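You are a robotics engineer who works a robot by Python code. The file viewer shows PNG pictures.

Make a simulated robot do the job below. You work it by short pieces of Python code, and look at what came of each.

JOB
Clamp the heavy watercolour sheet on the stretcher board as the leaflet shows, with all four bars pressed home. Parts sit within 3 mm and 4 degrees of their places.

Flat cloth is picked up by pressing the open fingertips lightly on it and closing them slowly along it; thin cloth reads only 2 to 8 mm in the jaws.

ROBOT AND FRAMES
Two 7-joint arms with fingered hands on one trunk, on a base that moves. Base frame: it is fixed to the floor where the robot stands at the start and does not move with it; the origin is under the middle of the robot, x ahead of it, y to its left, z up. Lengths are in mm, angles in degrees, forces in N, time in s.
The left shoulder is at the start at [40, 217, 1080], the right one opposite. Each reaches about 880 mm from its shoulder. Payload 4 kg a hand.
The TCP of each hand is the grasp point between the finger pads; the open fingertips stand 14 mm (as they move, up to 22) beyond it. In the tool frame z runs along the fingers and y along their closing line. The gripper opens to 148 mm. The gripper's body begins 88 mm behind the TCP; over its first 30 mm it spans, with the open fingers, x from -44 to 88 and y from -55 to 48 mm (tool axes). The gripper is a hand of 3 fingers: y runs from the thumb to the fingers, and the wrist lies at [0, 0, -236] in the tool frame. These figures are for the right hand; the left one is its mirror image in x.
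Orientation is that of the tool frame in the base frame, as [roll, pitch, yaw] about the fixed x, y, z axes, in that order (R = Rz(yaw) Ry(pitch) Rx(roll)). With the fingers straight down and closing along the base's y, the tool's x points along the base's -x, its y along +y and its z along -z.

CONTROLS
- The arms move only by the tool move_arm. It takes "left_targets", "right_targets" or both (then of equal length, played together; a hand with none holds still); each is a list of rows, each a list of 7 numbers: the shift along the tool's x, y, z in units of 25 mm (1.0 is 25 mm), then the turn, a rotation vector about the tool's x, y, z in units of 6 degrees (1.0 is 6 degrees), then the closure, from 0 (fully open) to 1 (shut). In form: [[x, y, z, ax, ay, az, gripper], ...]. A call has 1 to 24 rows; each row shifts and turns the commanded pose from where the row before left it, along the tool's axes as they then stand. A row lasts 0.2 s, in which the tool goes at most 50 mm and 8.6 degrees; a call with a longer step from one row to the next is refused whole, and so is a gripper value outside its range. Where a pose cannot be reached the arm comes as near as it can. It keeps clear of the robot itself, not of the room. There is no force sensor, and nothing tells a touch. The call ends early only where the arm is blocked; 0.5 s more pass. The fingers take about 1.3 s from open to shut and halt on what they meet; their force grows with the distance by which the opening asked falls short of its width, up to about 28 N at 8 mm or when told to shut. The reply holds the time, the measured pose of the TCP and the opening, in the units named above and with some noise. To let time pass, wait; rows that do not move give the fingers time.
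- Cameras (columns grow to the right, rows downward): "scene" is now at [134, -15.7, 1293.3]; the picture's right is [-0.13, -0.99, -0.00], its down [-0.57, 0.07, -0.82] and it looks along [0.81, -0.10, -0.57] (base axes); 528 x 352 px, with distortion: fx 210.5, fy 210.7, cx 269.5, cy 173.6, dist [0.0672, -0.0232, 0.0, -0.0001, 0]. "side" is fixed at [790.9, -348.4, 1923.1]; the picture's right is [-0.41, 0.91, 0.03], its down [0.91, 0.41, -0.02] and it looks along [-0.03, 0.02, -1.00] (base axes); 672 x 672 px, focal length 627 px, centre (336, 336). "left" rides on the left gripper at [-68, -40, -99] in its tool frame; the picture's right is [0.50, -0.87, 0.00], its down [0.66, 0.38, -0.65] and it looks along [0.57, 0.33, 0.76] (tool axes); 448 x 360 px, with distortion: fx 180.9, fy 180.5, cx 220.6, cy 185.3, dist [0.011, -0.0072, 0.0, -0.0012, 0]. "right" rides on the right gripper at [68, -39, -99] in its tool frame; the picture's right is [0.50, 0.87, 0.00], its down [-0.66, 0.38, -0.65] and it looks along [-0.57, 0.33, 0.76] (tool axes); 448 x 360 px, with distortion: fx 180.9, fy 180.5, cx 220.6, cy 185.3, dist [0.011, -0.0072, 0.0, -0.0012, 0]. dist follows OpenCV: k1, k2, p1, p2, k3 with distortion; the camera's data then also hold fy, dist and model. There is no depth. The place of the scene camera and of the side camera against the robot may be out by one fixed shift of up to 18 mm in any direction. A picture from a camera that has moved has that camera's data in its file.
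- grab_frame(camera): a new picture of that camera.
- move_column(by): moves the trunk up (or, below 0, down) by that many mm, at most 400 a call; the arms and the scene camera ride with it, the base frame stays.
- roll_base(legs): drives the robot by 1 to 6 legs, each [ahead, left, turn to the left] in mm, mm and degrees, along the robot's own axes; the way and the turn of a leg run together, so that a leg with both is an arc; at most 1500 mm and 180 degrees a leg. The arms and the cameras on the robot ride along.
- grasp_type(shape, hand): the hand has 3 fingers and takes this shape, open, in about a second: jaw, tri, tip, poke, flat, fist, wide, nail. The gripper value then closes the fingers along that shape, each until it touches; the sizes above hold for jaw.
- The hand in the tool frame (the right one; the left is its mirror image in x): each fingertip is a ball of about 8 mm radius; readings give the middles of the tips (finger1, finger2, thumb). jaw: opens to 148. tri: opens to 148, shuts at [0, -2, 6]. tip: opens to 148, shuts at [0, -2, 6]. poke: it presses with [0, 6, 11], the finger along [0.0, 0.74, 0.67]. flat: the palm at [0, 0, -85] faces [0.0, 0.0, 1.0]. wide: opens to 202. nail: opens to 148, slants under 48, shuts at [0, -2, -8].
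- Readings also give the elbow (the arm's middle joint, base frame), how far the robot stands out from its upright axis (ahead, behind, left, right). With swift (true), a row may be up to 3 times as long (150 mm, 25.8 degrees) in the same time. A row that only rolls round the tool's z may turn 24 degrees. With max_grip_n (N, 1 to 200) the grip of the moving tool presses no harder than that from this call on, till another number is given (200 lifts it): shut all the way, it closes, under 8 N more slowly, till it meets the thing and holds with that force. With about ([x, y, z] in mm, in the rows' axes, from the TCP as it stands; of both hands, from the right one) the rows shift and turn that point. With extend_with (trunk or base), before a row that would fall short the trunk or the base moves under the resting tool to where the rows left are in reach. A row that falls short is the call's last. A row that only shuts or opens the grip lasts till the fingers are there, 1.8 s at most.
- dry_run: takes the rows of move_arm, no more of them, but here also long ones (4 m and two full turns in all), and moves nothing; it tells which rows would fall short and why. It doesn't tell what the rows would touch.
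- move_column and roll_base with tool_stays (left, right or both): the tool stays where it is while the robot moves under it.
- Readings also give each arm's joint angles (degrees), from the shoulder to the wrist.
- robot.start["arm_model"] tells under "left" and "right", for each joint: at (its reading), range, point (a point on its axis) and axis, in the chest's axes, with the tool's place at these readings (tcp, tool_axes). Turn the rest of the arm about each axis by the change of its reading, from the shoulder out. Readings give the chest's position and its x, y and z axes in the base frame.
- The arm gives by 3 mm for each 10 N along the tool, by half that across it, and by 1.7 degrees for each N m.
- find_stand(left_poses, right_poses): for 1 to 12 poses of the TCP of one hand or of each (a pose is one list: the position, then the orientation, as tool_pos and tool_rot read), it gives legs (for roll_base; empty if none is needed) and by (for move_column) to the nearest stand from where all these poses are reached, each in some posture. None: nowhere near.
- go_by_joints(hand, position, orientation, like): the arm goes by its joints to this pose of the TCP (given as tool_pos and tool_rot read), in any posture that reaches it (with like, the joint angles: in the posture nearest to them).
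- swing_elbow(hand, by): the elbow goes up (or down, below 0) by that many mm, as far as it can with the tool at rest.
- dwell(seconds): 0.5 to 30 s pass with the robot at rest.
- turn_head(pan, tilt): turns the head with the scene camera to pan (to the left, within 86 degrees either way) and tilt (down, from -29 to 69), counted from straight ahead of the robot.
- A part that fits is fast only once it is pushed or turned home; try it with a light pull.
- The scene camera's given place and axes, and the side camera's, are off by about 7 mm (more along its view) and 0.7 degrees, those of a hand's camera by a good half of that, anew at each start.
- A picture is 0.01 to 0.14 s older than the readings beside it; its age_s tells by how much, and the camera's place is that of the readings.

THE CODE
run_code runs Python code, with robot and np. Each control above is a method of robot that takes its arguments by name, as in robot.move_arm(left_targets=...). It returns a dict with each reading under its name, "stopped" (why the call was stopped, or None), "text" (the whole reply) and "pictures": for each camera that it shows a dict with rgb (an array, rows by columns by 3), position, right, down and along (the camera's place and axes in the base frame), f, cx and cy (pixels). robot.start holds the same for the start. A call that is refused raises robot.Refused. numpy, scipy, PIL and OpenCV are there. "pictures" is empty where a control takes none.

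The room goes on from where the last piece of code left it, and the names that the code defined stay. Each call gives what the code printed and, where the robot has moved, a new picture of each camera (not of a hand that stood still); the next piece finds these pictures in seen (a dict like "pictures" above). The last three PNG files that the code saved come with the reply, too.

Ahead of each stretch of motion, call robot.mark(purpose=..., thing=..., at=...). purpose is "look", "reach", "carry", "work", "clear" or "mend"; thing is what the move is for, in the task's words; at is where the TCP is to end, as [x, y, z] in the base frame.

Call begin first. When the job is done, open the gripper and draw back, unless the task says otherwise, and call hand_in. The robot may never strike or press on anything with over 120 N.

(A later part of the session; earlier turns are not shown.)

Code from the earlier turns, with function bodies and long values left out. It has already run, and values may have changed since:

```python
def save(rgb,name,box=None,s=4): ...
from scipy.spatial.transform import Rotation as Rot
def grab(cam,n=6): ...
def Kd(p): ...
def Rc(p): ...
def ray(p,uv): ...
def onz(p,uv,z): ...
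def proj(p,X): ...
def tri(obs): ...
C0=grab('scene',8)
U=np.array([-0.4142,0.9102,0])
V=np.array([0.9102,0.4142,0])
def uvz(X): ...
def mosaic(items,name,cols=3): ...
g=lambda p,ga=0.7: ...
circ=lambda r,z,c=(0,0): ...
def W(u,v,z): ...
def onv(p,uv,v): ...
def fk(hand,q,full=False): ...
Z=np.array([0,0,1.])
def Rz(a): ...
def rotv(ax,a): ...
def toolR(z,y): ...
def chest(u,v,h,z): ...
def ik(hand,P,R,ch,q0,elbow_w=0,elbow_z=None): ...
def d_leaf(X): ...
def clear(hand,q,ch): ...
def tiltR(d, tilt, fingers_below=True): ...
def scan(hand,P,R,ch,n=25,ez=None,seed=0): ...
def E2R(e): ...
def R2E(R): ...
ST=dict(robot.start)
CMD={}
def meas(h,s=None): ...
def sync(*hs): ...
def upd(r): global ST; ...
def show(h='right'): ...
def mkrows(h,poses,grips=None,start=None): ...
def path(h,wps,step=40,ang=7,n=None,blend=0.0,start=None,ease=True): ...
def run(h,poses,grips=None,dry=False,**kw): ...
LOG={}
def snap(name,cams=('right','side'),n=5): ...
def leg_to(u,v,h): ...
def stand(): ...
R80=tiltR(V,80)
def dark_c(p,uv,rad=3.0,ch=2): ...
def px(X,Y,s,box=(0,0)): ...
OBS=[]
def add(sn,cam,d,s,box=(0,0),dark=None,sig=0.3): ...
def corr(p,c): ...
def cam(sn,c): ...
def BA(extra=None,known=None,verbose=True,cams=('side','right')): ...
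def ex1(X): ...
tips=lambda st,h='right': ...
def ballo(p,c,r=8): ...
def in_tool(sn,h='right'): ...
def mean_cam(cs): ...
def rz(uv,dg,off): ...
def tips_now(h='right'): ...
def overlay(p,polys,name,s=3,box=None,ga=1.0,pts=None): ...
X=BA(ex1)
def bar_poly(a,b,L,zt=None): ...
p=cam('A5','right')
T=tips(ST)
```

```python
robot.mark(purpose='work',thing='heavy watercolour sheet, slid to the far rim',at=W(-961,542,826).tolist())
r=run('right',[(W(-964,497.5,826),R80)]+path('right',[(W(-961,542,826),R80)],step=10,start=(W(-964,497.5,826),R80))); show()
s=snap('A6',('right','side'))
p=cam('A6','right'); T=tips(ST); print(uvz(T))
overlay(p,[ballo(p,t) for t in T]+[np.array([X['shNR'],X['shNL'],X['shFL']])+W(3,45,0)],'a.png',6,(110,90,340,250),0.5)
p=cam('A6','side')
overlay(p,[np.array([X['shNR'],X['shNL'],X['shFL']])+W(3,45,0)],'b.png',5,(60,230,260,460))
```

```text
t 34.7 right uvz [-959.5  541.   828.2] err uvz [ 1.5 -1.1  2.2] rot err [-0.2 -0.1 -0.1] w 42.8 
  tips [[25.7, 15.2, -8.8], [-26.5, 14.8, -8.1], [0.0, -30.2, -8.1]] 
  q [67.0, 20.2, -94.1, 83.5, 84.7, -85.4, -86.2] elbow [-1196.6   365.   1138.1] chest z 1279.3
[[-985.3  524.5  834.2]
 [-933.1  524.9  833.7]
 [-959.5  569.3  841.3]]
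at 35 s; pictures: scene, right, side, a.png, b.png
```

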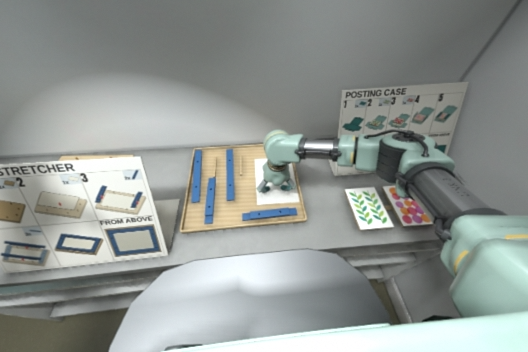

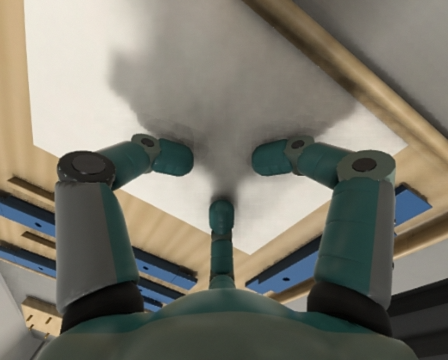

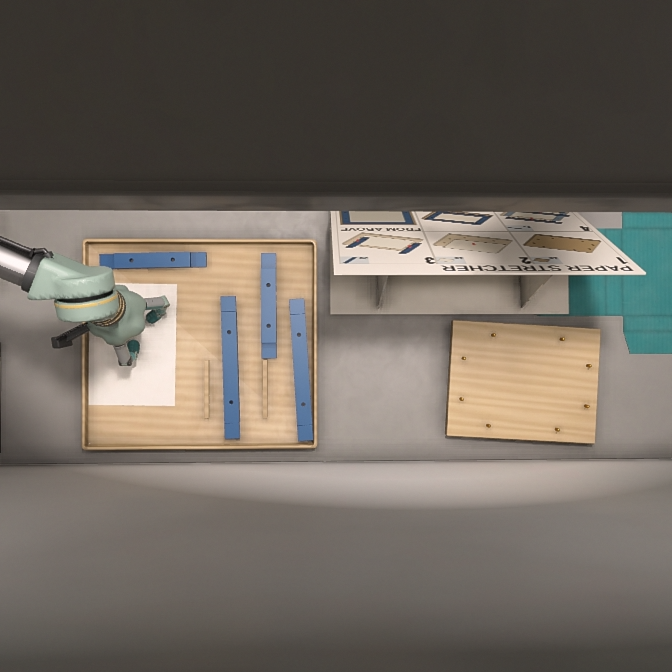

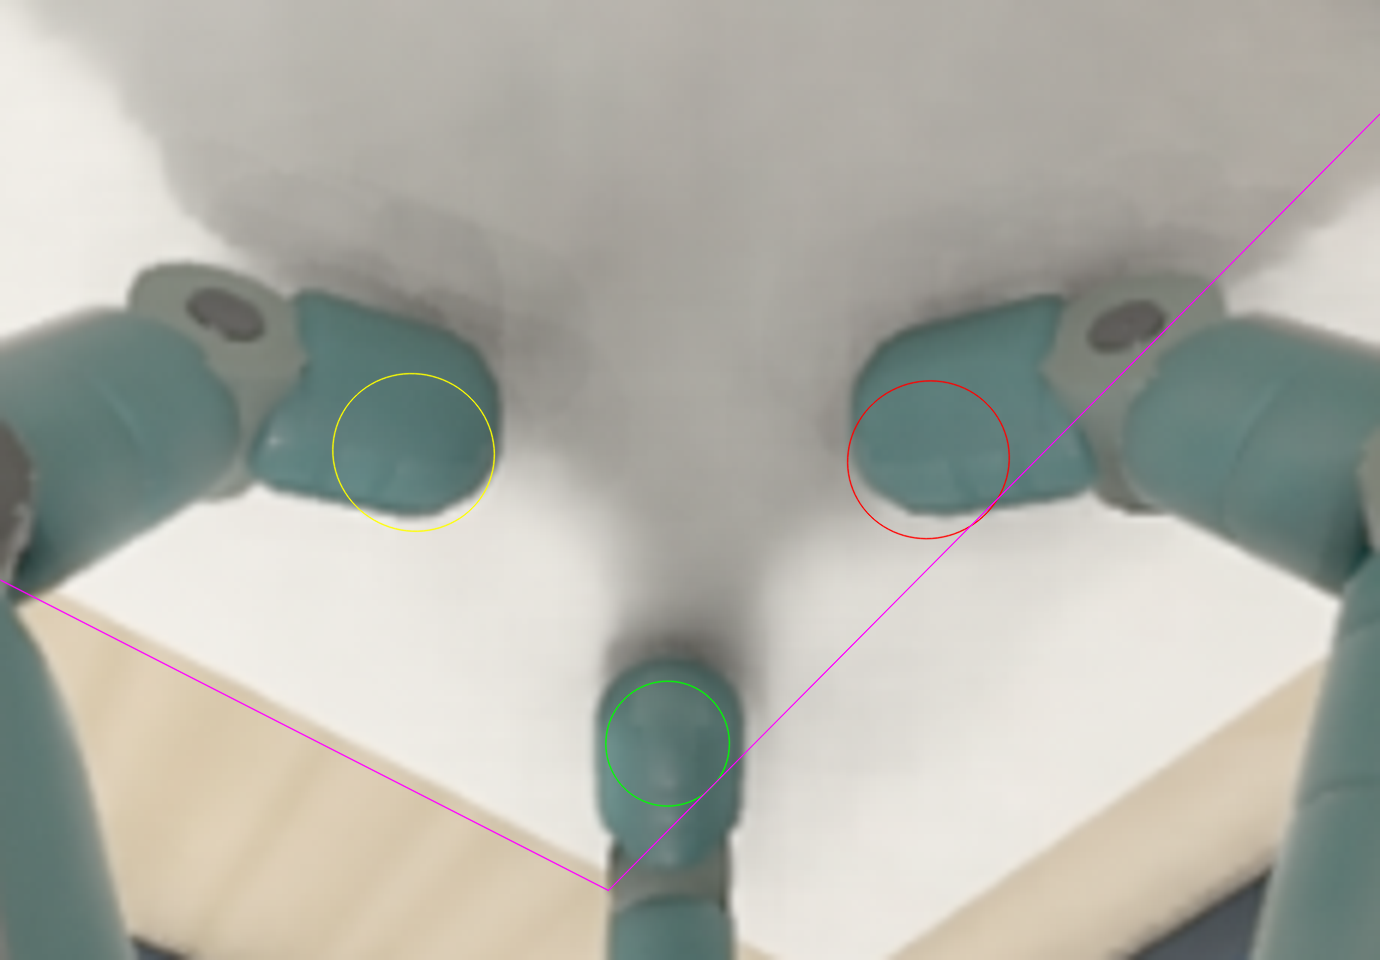

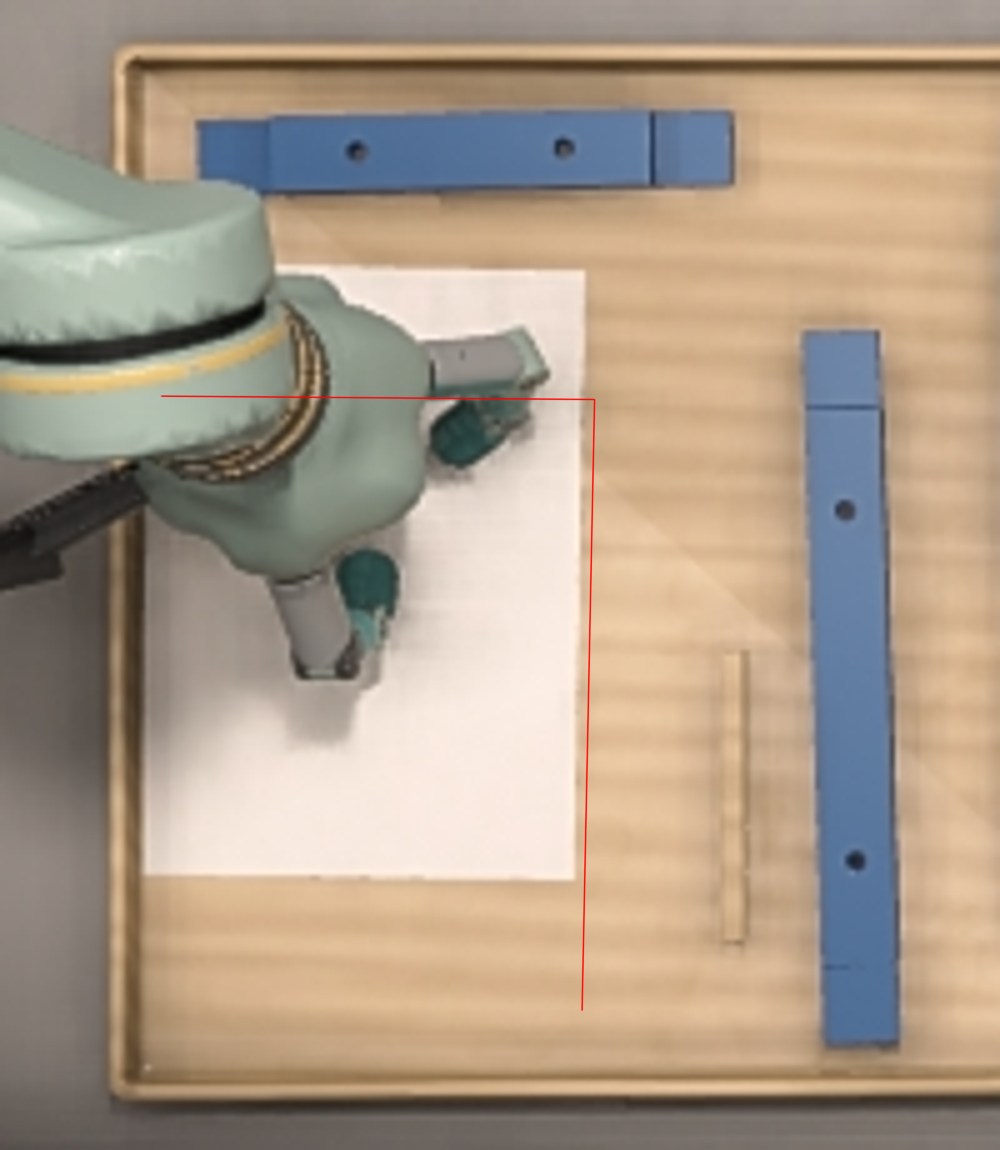

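```python
add('A6','right',dict(shFL=(33.5+.5,142.5+.5)),1,(0,0),None,1.0)
OBS.pop()
cs=[in_tool(s) for s in('A0','A1','A2','A4','A5','A6')]; TC=mean_cam(cs)
for nm,dg,pts in [('f1',30,[px(1219,458,4,(60,50)),px(1125,326,6,(110,90))]),('th',-90,[px(118,458,4,(60,50)),px(226,315,6,(110,90))])]:
    a=rz(pts[0],dg,10.5);b=rz(pts[1],dg,9); print(nm,'PIP',a,'DIP',b,'len',np.linalg.norm(a-b).round(1),'slant',np.degrees(np.arctan2(a[0]-b[0],b[1]-a[1])).round())
print('cap centres',rz(px(945,420,6,(110,90)),30,0),rz(px(410,418,6,(110,90)),-90,0))
sc=LOG['A0']['scene']
for nm,a,b in [('pc top left',(341,87),(330+418/6,60+90/6)),('pc bottom left',(334,177),(330+477/6,60+465/6)),('pc top right',(467,80),(330+688/6,60+40/6))]:
    Xq,e=tri([(sc,a),(C0,b)]); print(nm,uvz(Xq),e)
save(g(LOG['A6']['right'],0.5),'a.png',None,3)
save(g(sc,0.8),'b.png',(150,60,528,260),4)
```

```text
f1 PIP [ 64.8 -45.9] DIP [ 50.5 -15.2] len 34.0 slant 25.0
th PIP [ 62.  -43.8] DIP [ 49.8 -12.6] len 33.5 slant 21.0
cap centres [33.1 -4.4] [31.2 -2.5]
pc top left [-1174.4   734.5  1090.8] [1.5, 1.5]
pc bottom left [-1174.1   579.5   826.4] [5.2, 5.2]
pc top right [-1591.2   737.9  1085.8] [0.0, 0.0]
at 35 s; pictures: a.png, b.png
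```

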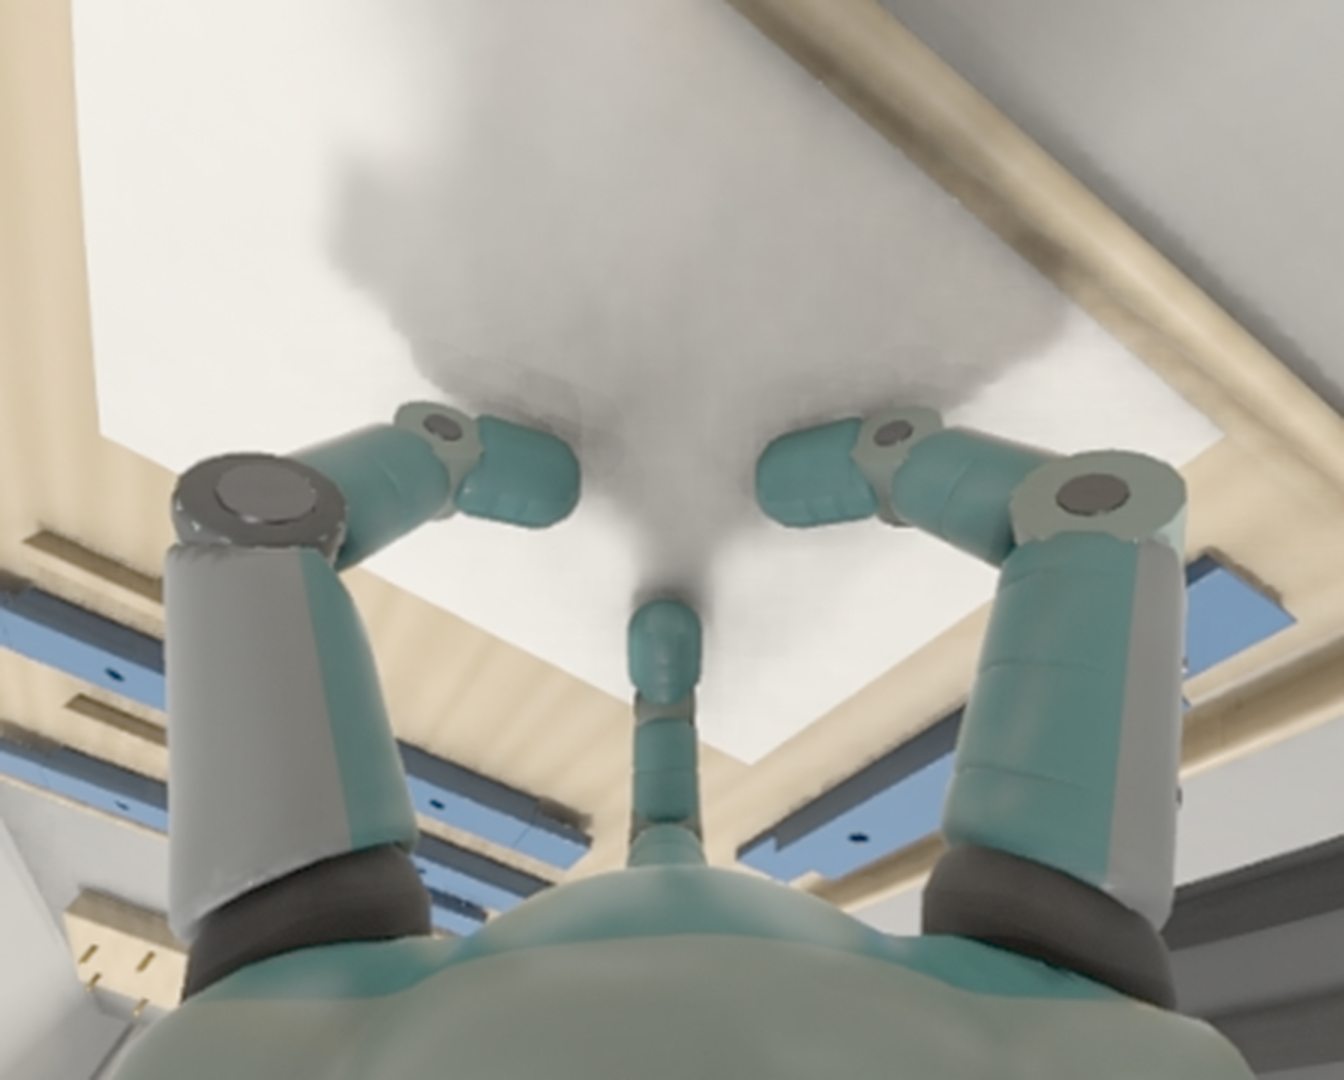

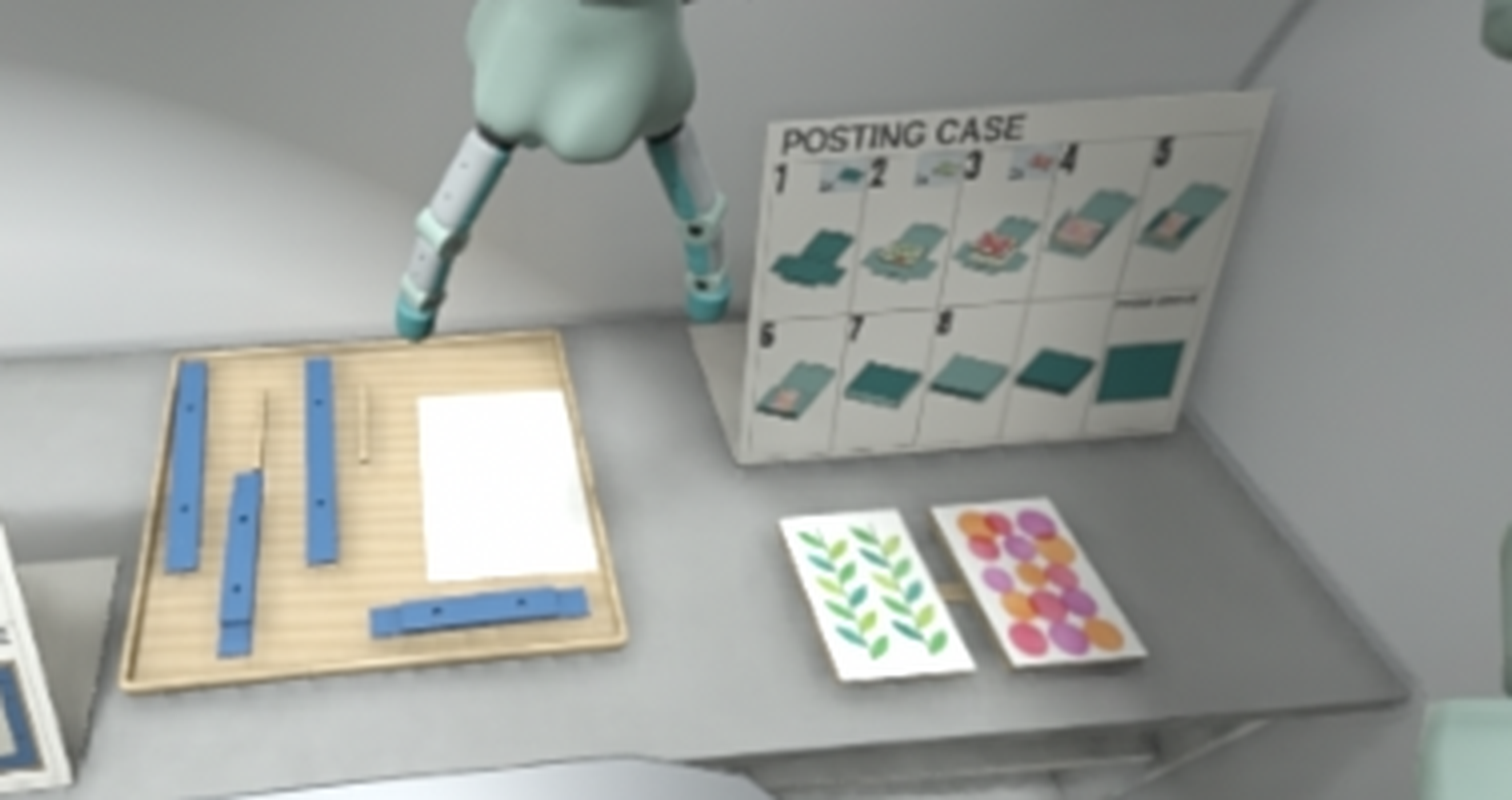

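```python
F2=np.array([-26,15,-8.2])
def Rlift(t):
    z=-Z*np.cos(np.radians(t))-U*np.sin(np.radians(t)); e=U*np.cos(np.radians(t))-Z*np.sin(np.radians(t))
    A=np.stack([[-0.866,0.5,0],np.cross([0,0,1],[-0.866,0.5,0]),[0,0,1]],1); B=np.stack([e,np.cross(z,e),z],1)
    return Rot.from_matrix(B@np.linalg.inv(A)).as_matrix()
def at(pt,X,R): return (np.array(X)-R@pt,R)
RL=Rlift(7)
wp=[(CMD['right'][0]+8*Z,R80),at(F2,W(-872,578,841),RL),at(F2,W(-872,578,832),RL)]
ps=path('right',wp,step=14,ang=6,blend=3)
robot.mark(purpose='reach',thing='long edge of the watercolour sheet',at=wp[-1][0].tolist())
r=run('right',ps); show(); print(uvz(tips(ST)))
s=snap('B0',('right','side'))
p=cam('B0','right'); T=tips(ST)
overlay(p,[ballo(p,t) for t in T]+[[X['shNR'],X['shNL'],X['shFL']]],'a.png',8,(150,130,300,260),0.5)
```

```text
t 37.0 right uvz [-901.6  577.9  828.5] err uvz [ 1.2 -0.1  1. ] rot err [-0.4 -0.1 -0. ] w 47.1 
  tips [[25.7, 15.2, -8.8], [-25.5, 15.5, -8.1], [0.0, -30.2, -8.1]] 
  q [68.9, -1.4, -92.6, 46.1, 100.0, -94.9, -70.5] elbow [-1058.5   380.7  1147.7] chest z 1280.1
[[-915.1  551.9  839.1]
 [-871.1  577.2  833. ]
 [-915.7  604.1  838.2]]
at 37 s; pictures: scene, right, side, a.png
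```

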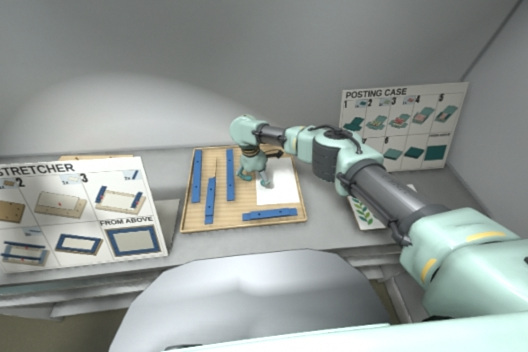

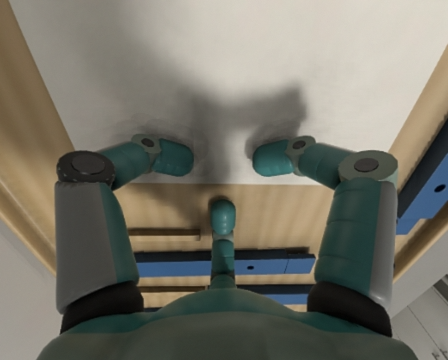

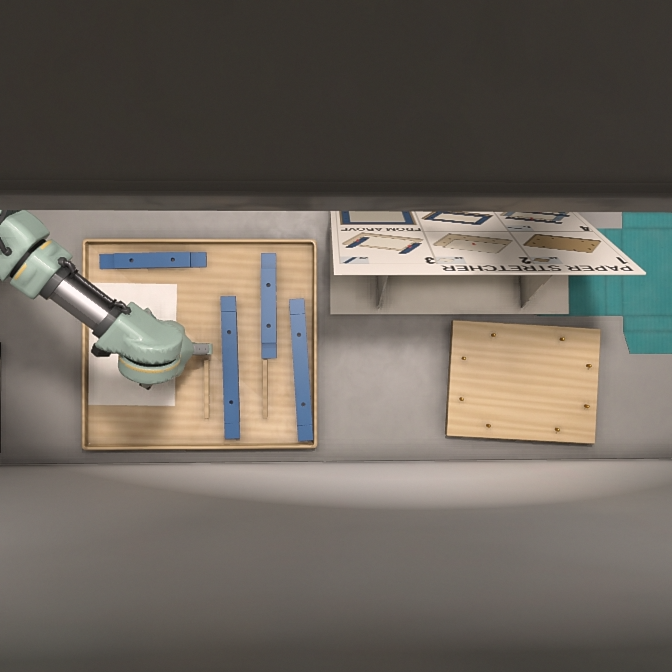

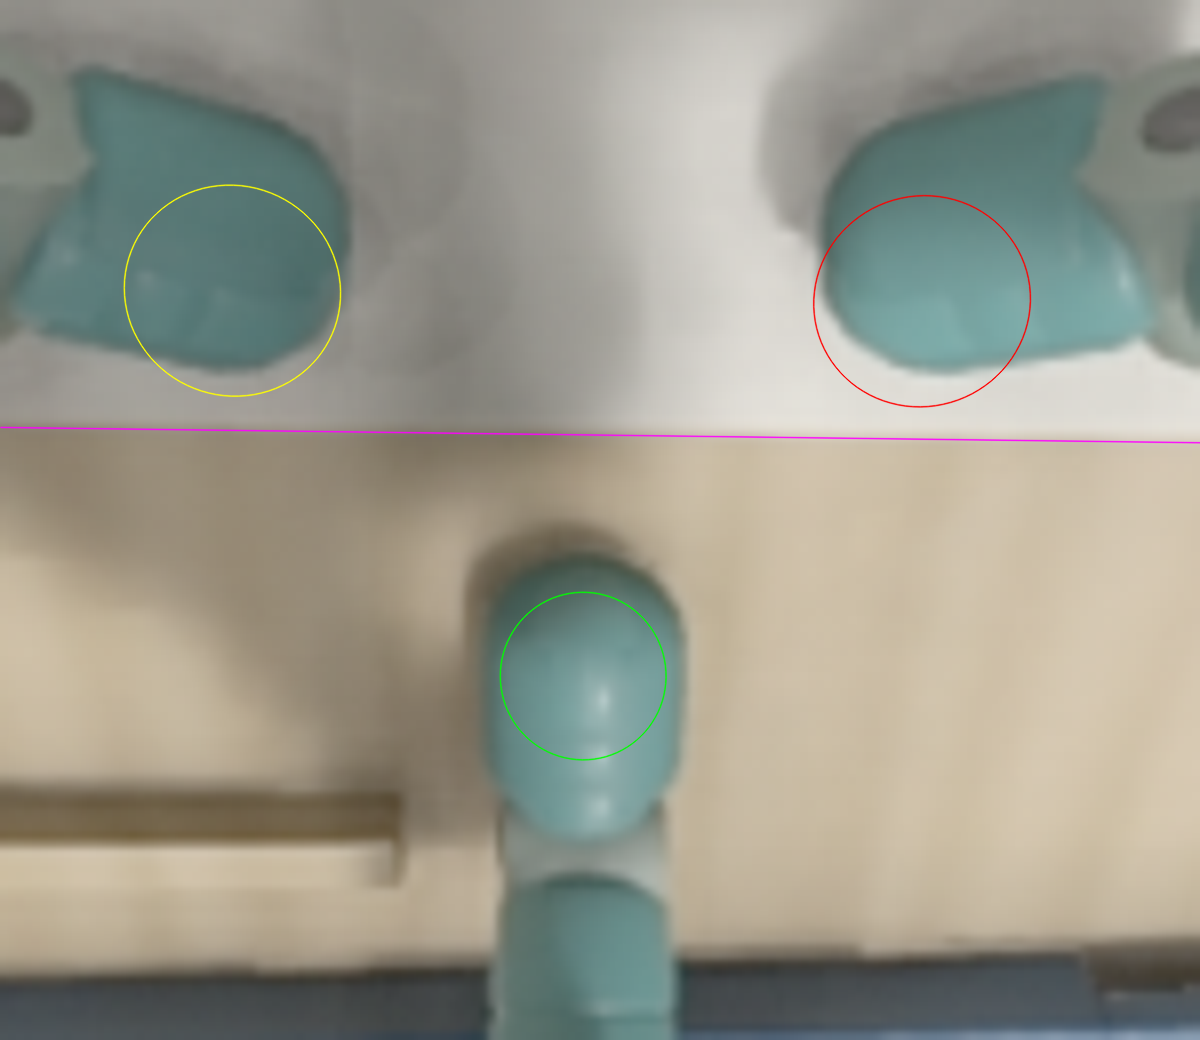

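```python
def edge_row(p,col,r0,r1,w=4):
    a=p['rgb'][r0:r1,col-w:col+w+1]; prof=(a[...,2]/np.maximum(a[...,0],1)).mean(1); d=np.diff(prof); i=int(np.argmin(d)); sl=slice(max(i-2,0),i+3)
    ww=np.clip(-d[sl],0,None); return r0+0.5+(np.arange(len(d))[sl]*ww).sum()/ww.sum()
def edge_col(p,row,c0,c1,w=3):
    a=p['rgb'][row-w:row+w+1,c0:c1]; prof=a[...,2].mean(0); d=np.diff(prof); i=int(np.argmin(d)); sl=slice(max(i-2,0),i+3)
    ww=np.clip(-d[sl],0,None); return c0+0.5+(np.arange(len(d))[sl]*ww).sum()/ww.sum()
def rep(nm):
    s=snap(nm,('right','side'),3); p=cam(nm,'right'); P,R=meas('right')
    e=[uvz(onz(p,[(c,edge_row(p,c,178,235))],822.2))[0][0] for c in(150,295)]
    print(nm,'err',uvz(P-CMD['right'][0]),'f2',uvz(tips(ST))[1],ST['right_fingertips'][1],'edge u (if flat)',np.round(e,1),'side cols',[round(edge_col(s['side'],rr,160,186),2) for rr in(292,398)])
rep('B0')
robot.mark(purpose='work',thing='nail under the long edge of the sheet',at=at(F2,W(-896,578,832),RL)[0].tolist())
for k,us in enumerate([(-877,-882),(-886,),(-890,),(-893,)]):
    run('right',[at(F2,W(u,578,832),RL) for u in us]); rep('B1_%d'%k)
mosaic([(g(LOG['B1_%d'%k]['right'],0.6),(170,160,280,240),5.5) for k in range(4)],'a.png',2)
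```

```text
B0 err [ 1.2 -0.1  1. ] f2 [-871.1  577.2  833. ] [-25.5, 15.5, -8.1] edge u (if flat) [-893.1 -891.1] side cols [np.float64(176.4), np.float64(174.41)]
B1_0 err [ 0.7 -0.5  0.6] f2 [-881.   577.9  834.1] [-26.4, 14.8, -9.5] edge u (if flat) [-892.8 -890.8] side cols [np.float64(176.41), np.float64(174.43)]
B1_1 err [ 0.7 -0.9  1. ] f2 [-885.1  577.   833.1] [-26.1, 15.3, -8.1] edge u (if flat) [-893.2 -891. ] side cols [np.float64(176.4), np.float64(174.45)]
B1_2 err [ 2.1 -0.   0.6] f2 [-887.7  577.9  832.7] [-26.1, 15.3, -8.1] edge u (if flat) [-892.8 -891.3] side cols [np.float64(176.03), np.float64(174.24)]
B1_3 err [ 3.7 -0.3 -0. ] f2 [-889.1  577.9  831.6] [-26.3, 15.1, -7.6] edge u (if flat) [-895.9 -896.3] side cols [np.float64(173.91), np.float64(173.9)]
at 40 s; pictures: scene, right, side, a.png
```

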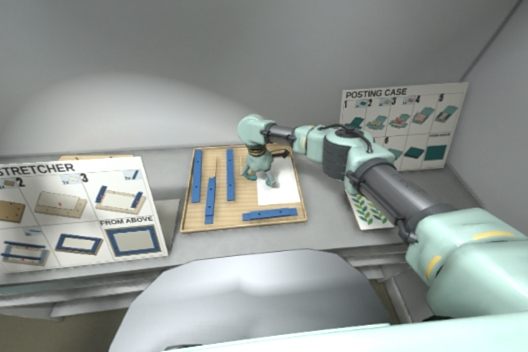

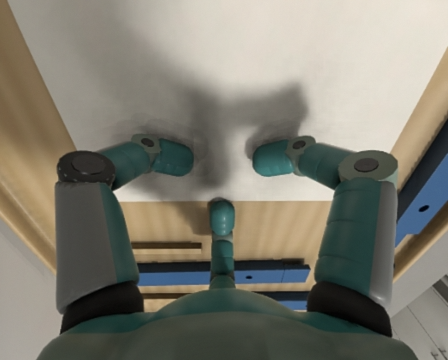

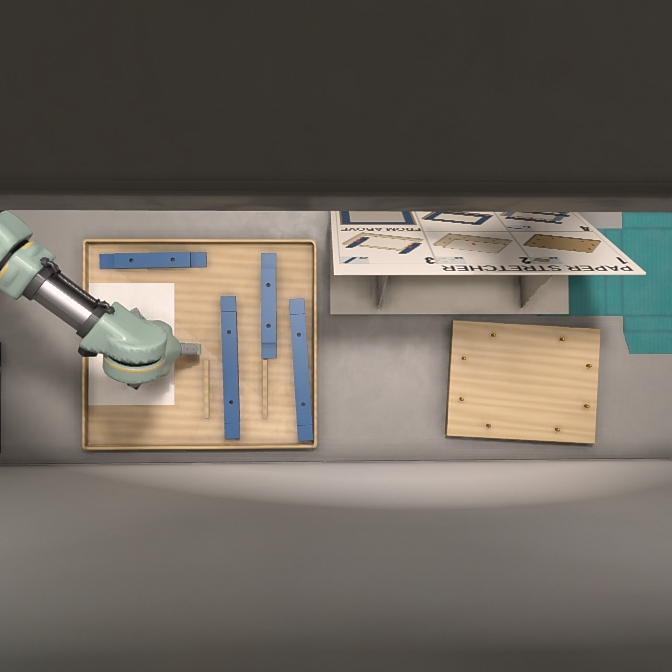

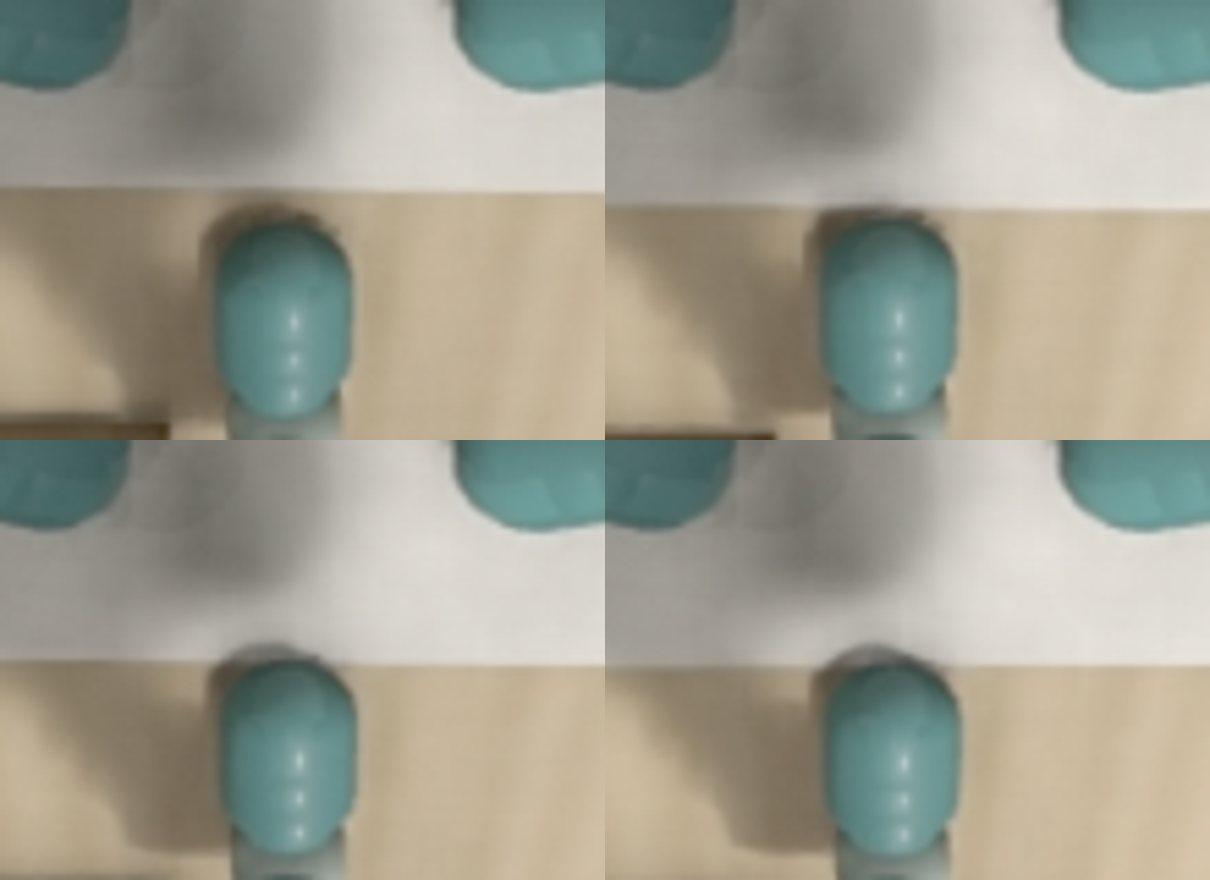

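```python
NOM={}
for h,sns in (('right',('start','pre','A0','A2','A4')),('left',('start','pre','A0'))):
    cs=[]
    for sn in sns:
        p=LOG[sn][h]; P,R=meas(h,LOG[sn]['st']); cs.append({**p,'position':R.T@(p['position']-P),**{k:R.T@p[k] for k in('right','down','along')}})
    NOM[h]=mean_cam(cs); print(h,NOM[h]['position'])
def tcp_from(p,h='right'):
    R=Rot.from_matrix(Rc(p)@Rc(NOM[h]).T).as_matrix(); return p['position']-R@NOM[h]['position'],R
P,R=tcp_from(grab('right',8)); print('now err',uvz(P-CMD['right'][0]),np.degrees(Rot.from_matrix(CMD['right'][1].T@R).as_rotvec()),uvz(tips_now()))
PIV=W(-1043,578,822); BASE=at(F2,W(-893,578,832),RL)
def rotp(pose,phi,piv=PIV,ax=V): Q=rotv(ax,phi); return (piv+Q@(pose[0]-piv),Q@pose[1])
print(uvz(rotp(BASE,5)[0]))
robot.mark(purpose='work',thing='raise the long edge of the sheet',at=rotp(BASE,6)[0].tolist())
run('right',[rotp(BASE,a) for a in(0.6,1.8,3.5,5,6)]); rep('B2')
mosaic([(g(LOG[k]['right'],0.6),(120,130,330,260),3.5) for k in('B1_3','B2')]+[(LOG[k]['side']['rgb'],(60,260,270,420),3.5) for k in('B1_3','B2')],'a.png',2)
```

```text
right [ 68.  -39.2 -98.8]
left [-69.5 -40.2 -98.9]
now err [ 1.5 -1.2 -0.2] [-0.3 -0.4  0.1] [[-937.5  551.2  836. ]
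 [-891.8  578.6  831. ]
 [-937.4  604.   836. ]]
[-924.8  578.   837.9]
B2 err [ 1.5 -1.3 -0.8] f2 [-893.3  576.4  846.9] [-25.9, 15.3, -8.3] edge u (if flat) [-884.5 -884.2] side cols [np.float64(169.99), np.float64(169.8)]
at 41 s; pictures: scene, right, side, a.png
```

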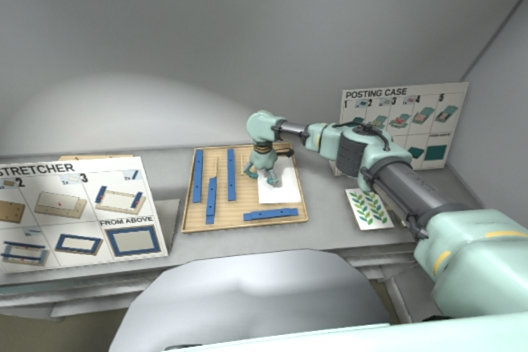

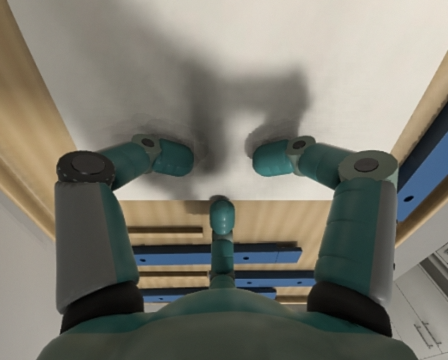

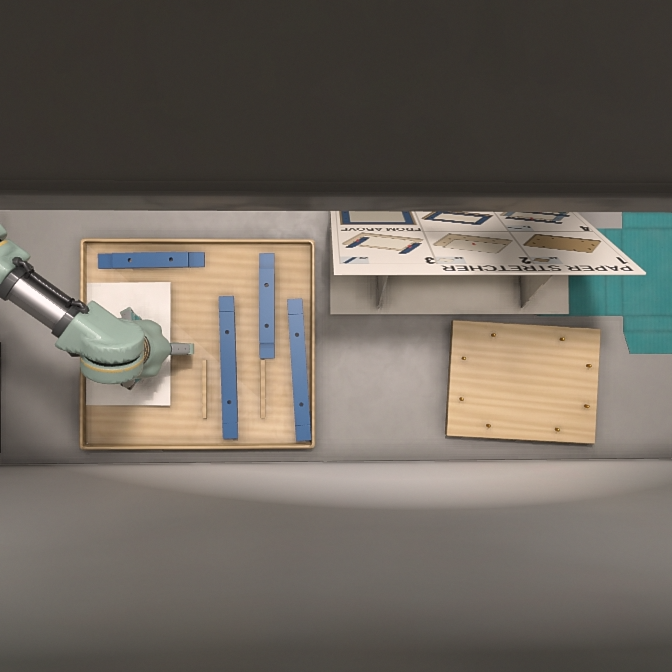

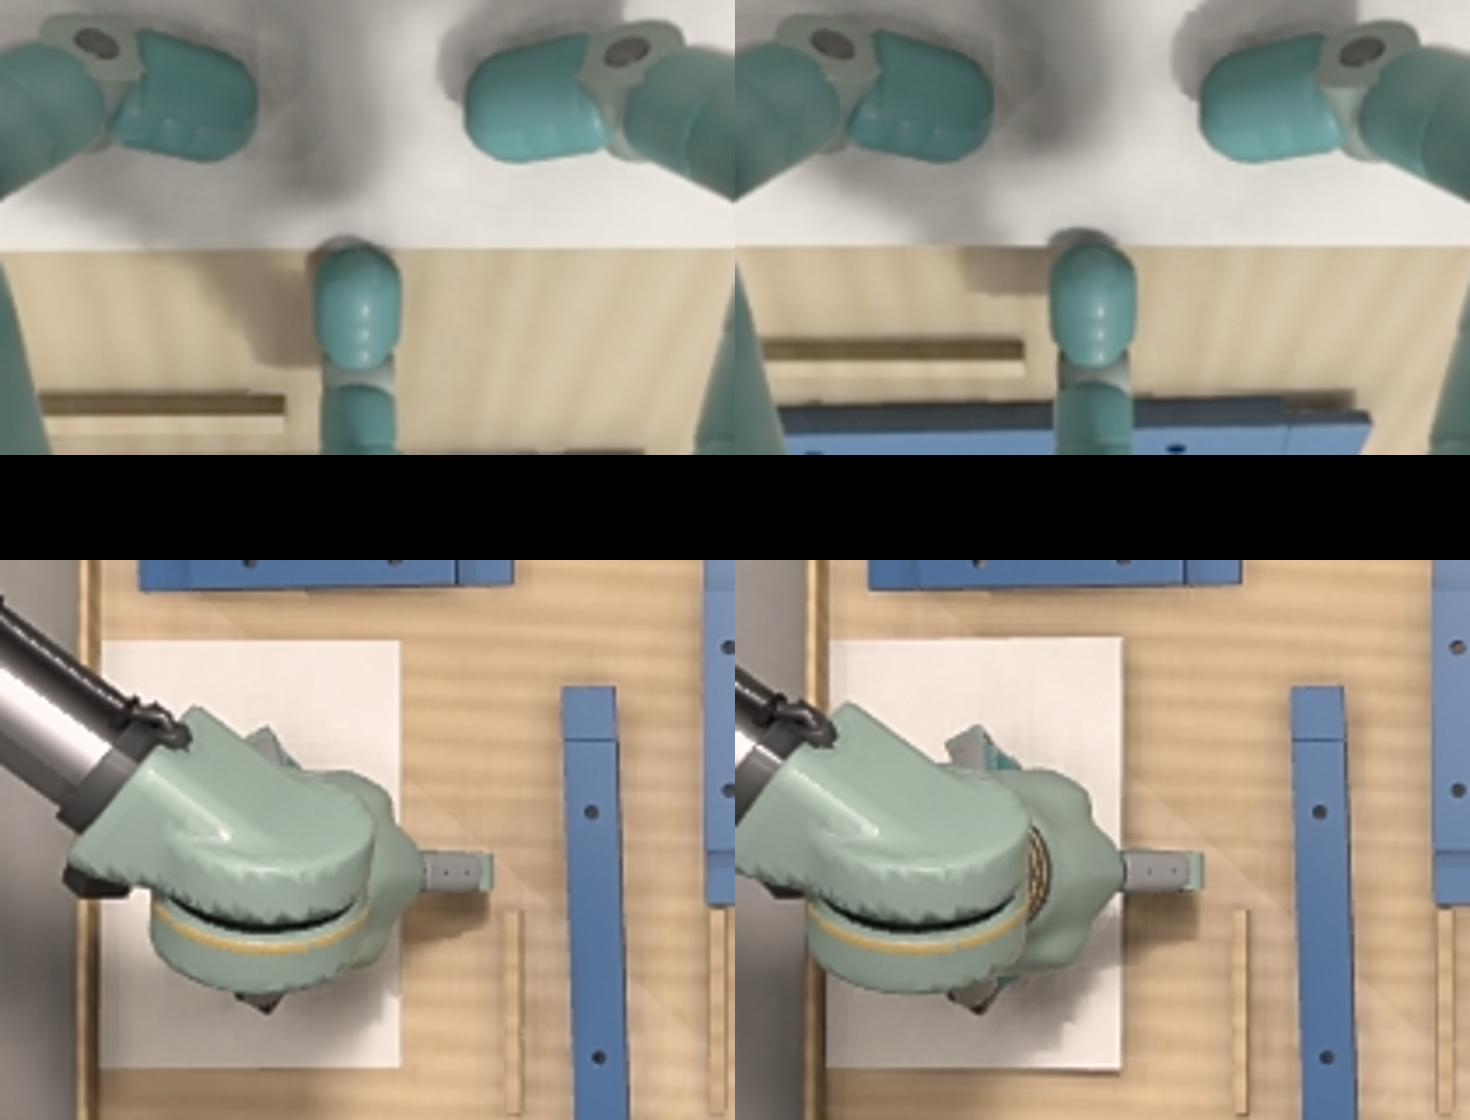

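```python
sd=cam('B2','side')
print('near edge, pivot',uvz(onz(sd,[px(1122-735,637-560,3.5,(60,260))],837)),uvz(onz(sd,[px(830-735,639-560,3.5,(60,260)),px(827-735,1067-560,3.5,(60,260))],822)))
eL=np.array([0.866,0.5,0])
def Rdig(z,down,e=eL):
    z=z/np.linalg.norm(z); d=down-z*(down@z); d/=np.linalg.norm(d)
    A=np.stack([e,np.cross([0,0,1],e),[0,0,1]],1); B=np.stack([d,np.cross(z,d),z],1)
    return Rot.from_matrix(B@np.linalg.inv(A)).as_matrix()
def pinch(phi,tau=10,beta=4,s=78,depth=14,vedge=463,up=-1046.5):
    b=U*np.cos(np.radians(phi))+Z*np.sin(np.radians(phi)); n=np.cross(V,b)
    z=V-n*np.tan(np.radians(tau))-b*np.tan(np.radians(beta))
    return W(up,vedge+depth,822)+s*b,Rdig(z,-n)
ch=(np.array(ST['chest position']),np.array(ST['chest axes']).T)
Pp,Rp=pinch(58); print(uvz(Pp),uvz(Rp.T).round(2).tolist())
def body(hand,q,ch):
    p,Rq,pts,_=fk(hand,q,True); return [pts[i].round().tolist() for i in(3,5)]
for ez in(1000,1080,1160):
    for q in scan('left',Pp,Rp,ch,n=14,ez=ez): print(ez,q,clear('left',q,ch),body('left',q,ch))
q=ST['right_joint angles']
for a in(20,40,58):
    q,e=ik('right',*rotp(BASE,a),ch,q); print(a,q,e,clear('right',q,ch),uvz(rotp(BASE,a)[0]-236*rotp(BASE,a)[1][:,2]))
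```

```text
near edge, pivot [[-897.4  464.5  837. ]] [[-1043.4   463.9   822. ]
 [-1044.    673.9   822. ]]
[-1005.2   477.    888.1] [[0.46, -0.18, -0.87], [0.88, -0.03, 0.48], [0.11, 0.98, -0.15]]
1000 [  37.9  -11.3 -102.    73.8    5.2 -125.2 -152. ] {'up': 202, 'fore': 202, 'hand': 391, 'wall': 524, 'elbow': [-762.0, 255.0, 999.0]} [[248.0, 117.0, -280.0], [240.0, -152.0, -356.0]]
1000 [ 10.6 -15.1 -62.4  73.7 -53.5 -83.8 170. ] {'up': 284, 'fore': 284, 'hand': 391, 'wall': 524, 'elbow': [-782.0, 121.0, 943.0]} [[114.0, 97.0, -336.0], [240.0, -152.0, -356.0]]
1000 [  1.6 -21.  -48.1  73.7 -73.5 -67.2 162.9] {'up': 338, 'fore': 337, 'hand': 391, 'wall': 524, 'elbow': [-813.0, 73.0, 949.0]} [[67.0, 66.0, -331.0], [240.0, -152.0, -356.0]]
1000 [  37.9  -11.3 -102.    73.8   97.2  125.2  -60. ] {'up': 202, 'fore': 202, 'hand': 391, 'wall': 524, 'elbow': [-762.0, 255.0, 999.0]} [[248.0, 117.0, -280.0], [240.0, -152.0, -356.0]]
1080 [  56.3  -20.1 -130.    73.8   52.  -141.9 -115.9] {'up': 230, 'fore': 230, 'hand': 391, 'wall': 524, 'elbow': [-808.0, 311.0, 1079.0]} [[305.0, 71.0, -200.0], [240.0, -152.0, -356.0]]
1080 [ 10.6 -15.1 -62.4  73.7 -53.5 -83.8 170. ] {'up': 284, 'fore': 284, 'hand': 391, 'wall': 524, 'elbow': [-782.0, 121.0, 943.0]} [[114.0, 97.0, -336.0], [240.0, -152.0, -356.0]]
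1080 [  1.6 -21.  -48.1  73.7 -73.5 -67.3 162.9] {'up': 338, 'fore': 337, 'hand': 391, 'wall': 524, 'elbow': [-813.0, 73.0, 949.0]} [[67.0, 66.0, -331.0], [240.0, -152.0, -356.0]]
1080 [  56.3  -20.  -130.    73.8  121.2  141.9  -46.6] {'up': 230, 'fore': 230, 'hand': 391, 'wall': 524, 'elbow': [-808.0, 311.0, 1079.0]} [[305.0, 71.0, -200.0], [240.0, -152.0, -356.0]]
1160 [  57.6  -21.  -132.    73.9   55.  -142.  -113.7] {'up': 235, 'fore': 235, 'hand': 391, 'wall': 524, 'elbow': [-813.0, 314.0, 1085.0]} [[307.0, 66.0, -193.0], [240.0, -151.0, -356.0]]
1160 [ 10.6 -15.2 -62.3  73.7 -53.6 -83.8 170. ] {'up': 284, 'fore': 284, 'hand': 391, 'wall': 524, 'elbow': [-783.0, 121.0, 944.0]} [[114.0, 96.0, -336.0], [240.0, -152.0, -356.0]]
1160 [  1.7 -21.  -48.1  73.7 -73.4 -67.3 162.9] {'up': 337, 'fore': 337, 'hand': 391, 'wall': 524, 'elbow': [-813.0, 73.0, 949.0]} [[67.0, 66.0, -331.0], [240.0, -152.0, -356.0]]
1160 [  57.6  -21.  -132.    73.9  124.1  142.   -44.6] {'up': 235, 'fore': 235, 'hand': 391, 'wall': 524, 'elbow': [-813.0, 314.0, 1085.0]} [[307.0, 66.0, -193.0], [240.0, -151.0, -356.0]]
20 [ 67.3  16.7 -82.2  65.1 103.9 -85.7 -79. ] 0.00078759064184136 {'up': 559, 'fore': 374, 'hand': 363, 'wall': 191, 'elbow': [-1171.0, 375.0, 1148.0]} [-986.   578.  1097.9]
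40 [ 61.4  26.9 -69.7  69.3 114.4 -79.5 -95.3] 0.0012073885332213163 {'up': 615, 'fore': 469, 'hand': 405, 'wall': 191, 'elbow': [-1234.0, 345.0, 1129.0]} [-1083.8   578.   1100.8]
58 [  54.3   31.   -57.2   64.   130.4  -81.6 -112.8] 0.001691747711175218 {'up': 633, 'fore': 552, 'hand': 451, 'wall': 191, 'elbow': [-1261.0, 316.0, 1105.0]} [-1167.9   578.   1074.5]
at 41 s; pictures: none, as the robot has not moved
```

```python
def world(hand,q,ch):
    p,Rq,pts,_=fk(hand,q,True); return ch[1]@p+ch[0],ch[1]@Rq,(ch[1]@pts.T).T+ch[0]
def segs(hand,q,ch):
    P,R,pts=world(hand,q,ch); seg=lambda a,b,n=10:a+np.linspace(0,1,n)[:,None]*(b-a)
    return np.vstack([seg(pts[1],pts[3]),seg(pts[3],pts[5]),seg(pts[5],P)])
def jl(q0,q1,n=11):
    q0=np.array(q0);q1=np.array(q1); Rr=segs('right',ST['right_joint angles'],ch); A=world('left',q0,ch)[0];B=world('left',q1,ch)[0]; mx=0
    for t in np.linspace(0,1,n):
        q=q0+t*(q1-q0); P,R,pts=world('left',q,ch); S=segs('left',q,ch); d=B-A; s=np.clip((P-A)@d/(d@d),0,1); dev=np.linalg.norm(P-A-s*d)
        print(round(t,1),uvz(P).round(),'wrist',uvz(pts[5]).round(),'dev',int(dev),'leaf',int(d_leaf(S).min()),'right arm',int(np.linalg.norm(S[8:,None]-Rr[None],axis=2).min()))
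q0=ST['left_joint angles']; print(q0)
Ppre_l=Pp-Rp[:,2]*60
for qq in([45,-14,-112,74,20,-130,-138],[45,-14,-112,74,105,130,-55]):
    q1,e=ik('left',Pp+W(120,-40,90),Rp,ch,qq,elbow_z=1080); print(q1,e); jl(q0,q1)
print(robot.dry_run(left_targets=mkrows('left',[(W(-600,280,1120),rotv(U,-35)@CMD['left'][1]),(Pp+W(120,-40,90),Rp),(Ppre_l,Rp),(Pp,Rp)]))['text'])
```

```text
[145.1, 84.7, -119.9, 112.4, -133.3, 144.6, -118.3]
[  42.4    7.5 -101.8  115.6   29.  -162.  -139.1] 0.27897451115389504
0.0 [-399.  330. 1191.] wrist [-398.  329. 1427.] dev 0 leaf 180 right arm 586
0.1 [-446.  407. 1173.] wrist [-441.  371. 1406.] dev 65 leaf 108 right arm 510
0.2 [-546.  471. 1150.] wrist [-489.  407. 1369.] dev 110 leaf 58 right arm 393
0.3 [-670.  507. 1137.] wrist [-541.  434. 1320.] dev 134 leaf 70 right arm 264
0.4 [-783.  526. 1143.] wrist [-596.  447. 1262.] dev 162 leaf 129 right arm 158
0.5 [-858.  546. 1153.] wrist [-652.  443. 1200.] dev 195 leaf 117 right arm 100
0.6 [-891.  570. 1142.] wrist [-708.  422. 1140.] dev 208 leaf 104 right arm 70
0.7 [-892.  580. 1101.] wrist [-763.  384. 1086.] dev 188 leaf 113 right arm 36
0.8 [-879.  559. 1041.] wrist [-816.  332. 1045.] dev 137 leaf 117 right arm 44
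0.9 [-871.  505.  994.] wrist [-866.  271. 1020.] dev 70 leaf 115 right arm 85
1.0 [-885.  437.  978.] wrist [-911.  206. 1013.] dev 0 leaf 125 right arm 142
[  42.4    7.5 -101.8  115.6   64.1  162.  -104. ] 0.28296902680681085
0.0 [-399.  330. 1191.] wrist [-398.  329. 1427.] dev 0 leaf 180 right arm 586
0.1 [-478.  288. 1188.] wrist [-441.  371. 1406.] dev 62 leaf 214 right arm 537
0.2 [-544.  243. 1209.] wrist [-489.  407. 1369.] dev 132 leaf 249 right arm 514
0.3 [-596.  215. 1253.] wrist [-541.  434. 1320.] dev 197 leaf 231 right arm 469
0.4 [-634.  219. 1306.] wrist [-596.  447. 1262.] dev 245 leaf 173 right arm 393
0.5 [-663.  260. 1348.] wrist [-652.  443. 1200.] dev 270 leaf 117 right arm 321
0.6 [-690.  331. 1356.] wrist [-708.  422. 1140.] dev 270 leaf 104 right arm 267
0.7 [-722.  411. 1317.] wrist [-763.  384. 1086.] dev 246 leaf 113 right arm 245
0.8 [-765.  472. 1228.] wrist [-816.  332. 1045.] dev 195 leaf 117 right arm 217
0.9 [-821.  486. 1105.] wrist [-866.  271. 1020.] dev 114 leaf 115 right arm 135
1.0 [-885.  437.  978.] wrist [-911.  206. 1013.] dev 0 leaf 125 right arm 142
left hand would fall short: row 1, 2, 3, 4 (row 1: joint 4 at its end (1 is at the shoulder); short by 108.0 mm and 17.0 degrees; another posture of the arm reaches the last pose; with extend_with the robot looks for a place from which the rows are in reach)
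left fingertips at the last pose, as now bent (base frame): [[867.0, -708.0, 968.0], [816.0, -658.0, 845.0], [890.0, -780.0, 848.0]]
at 41 s; pictures: scene, side
```

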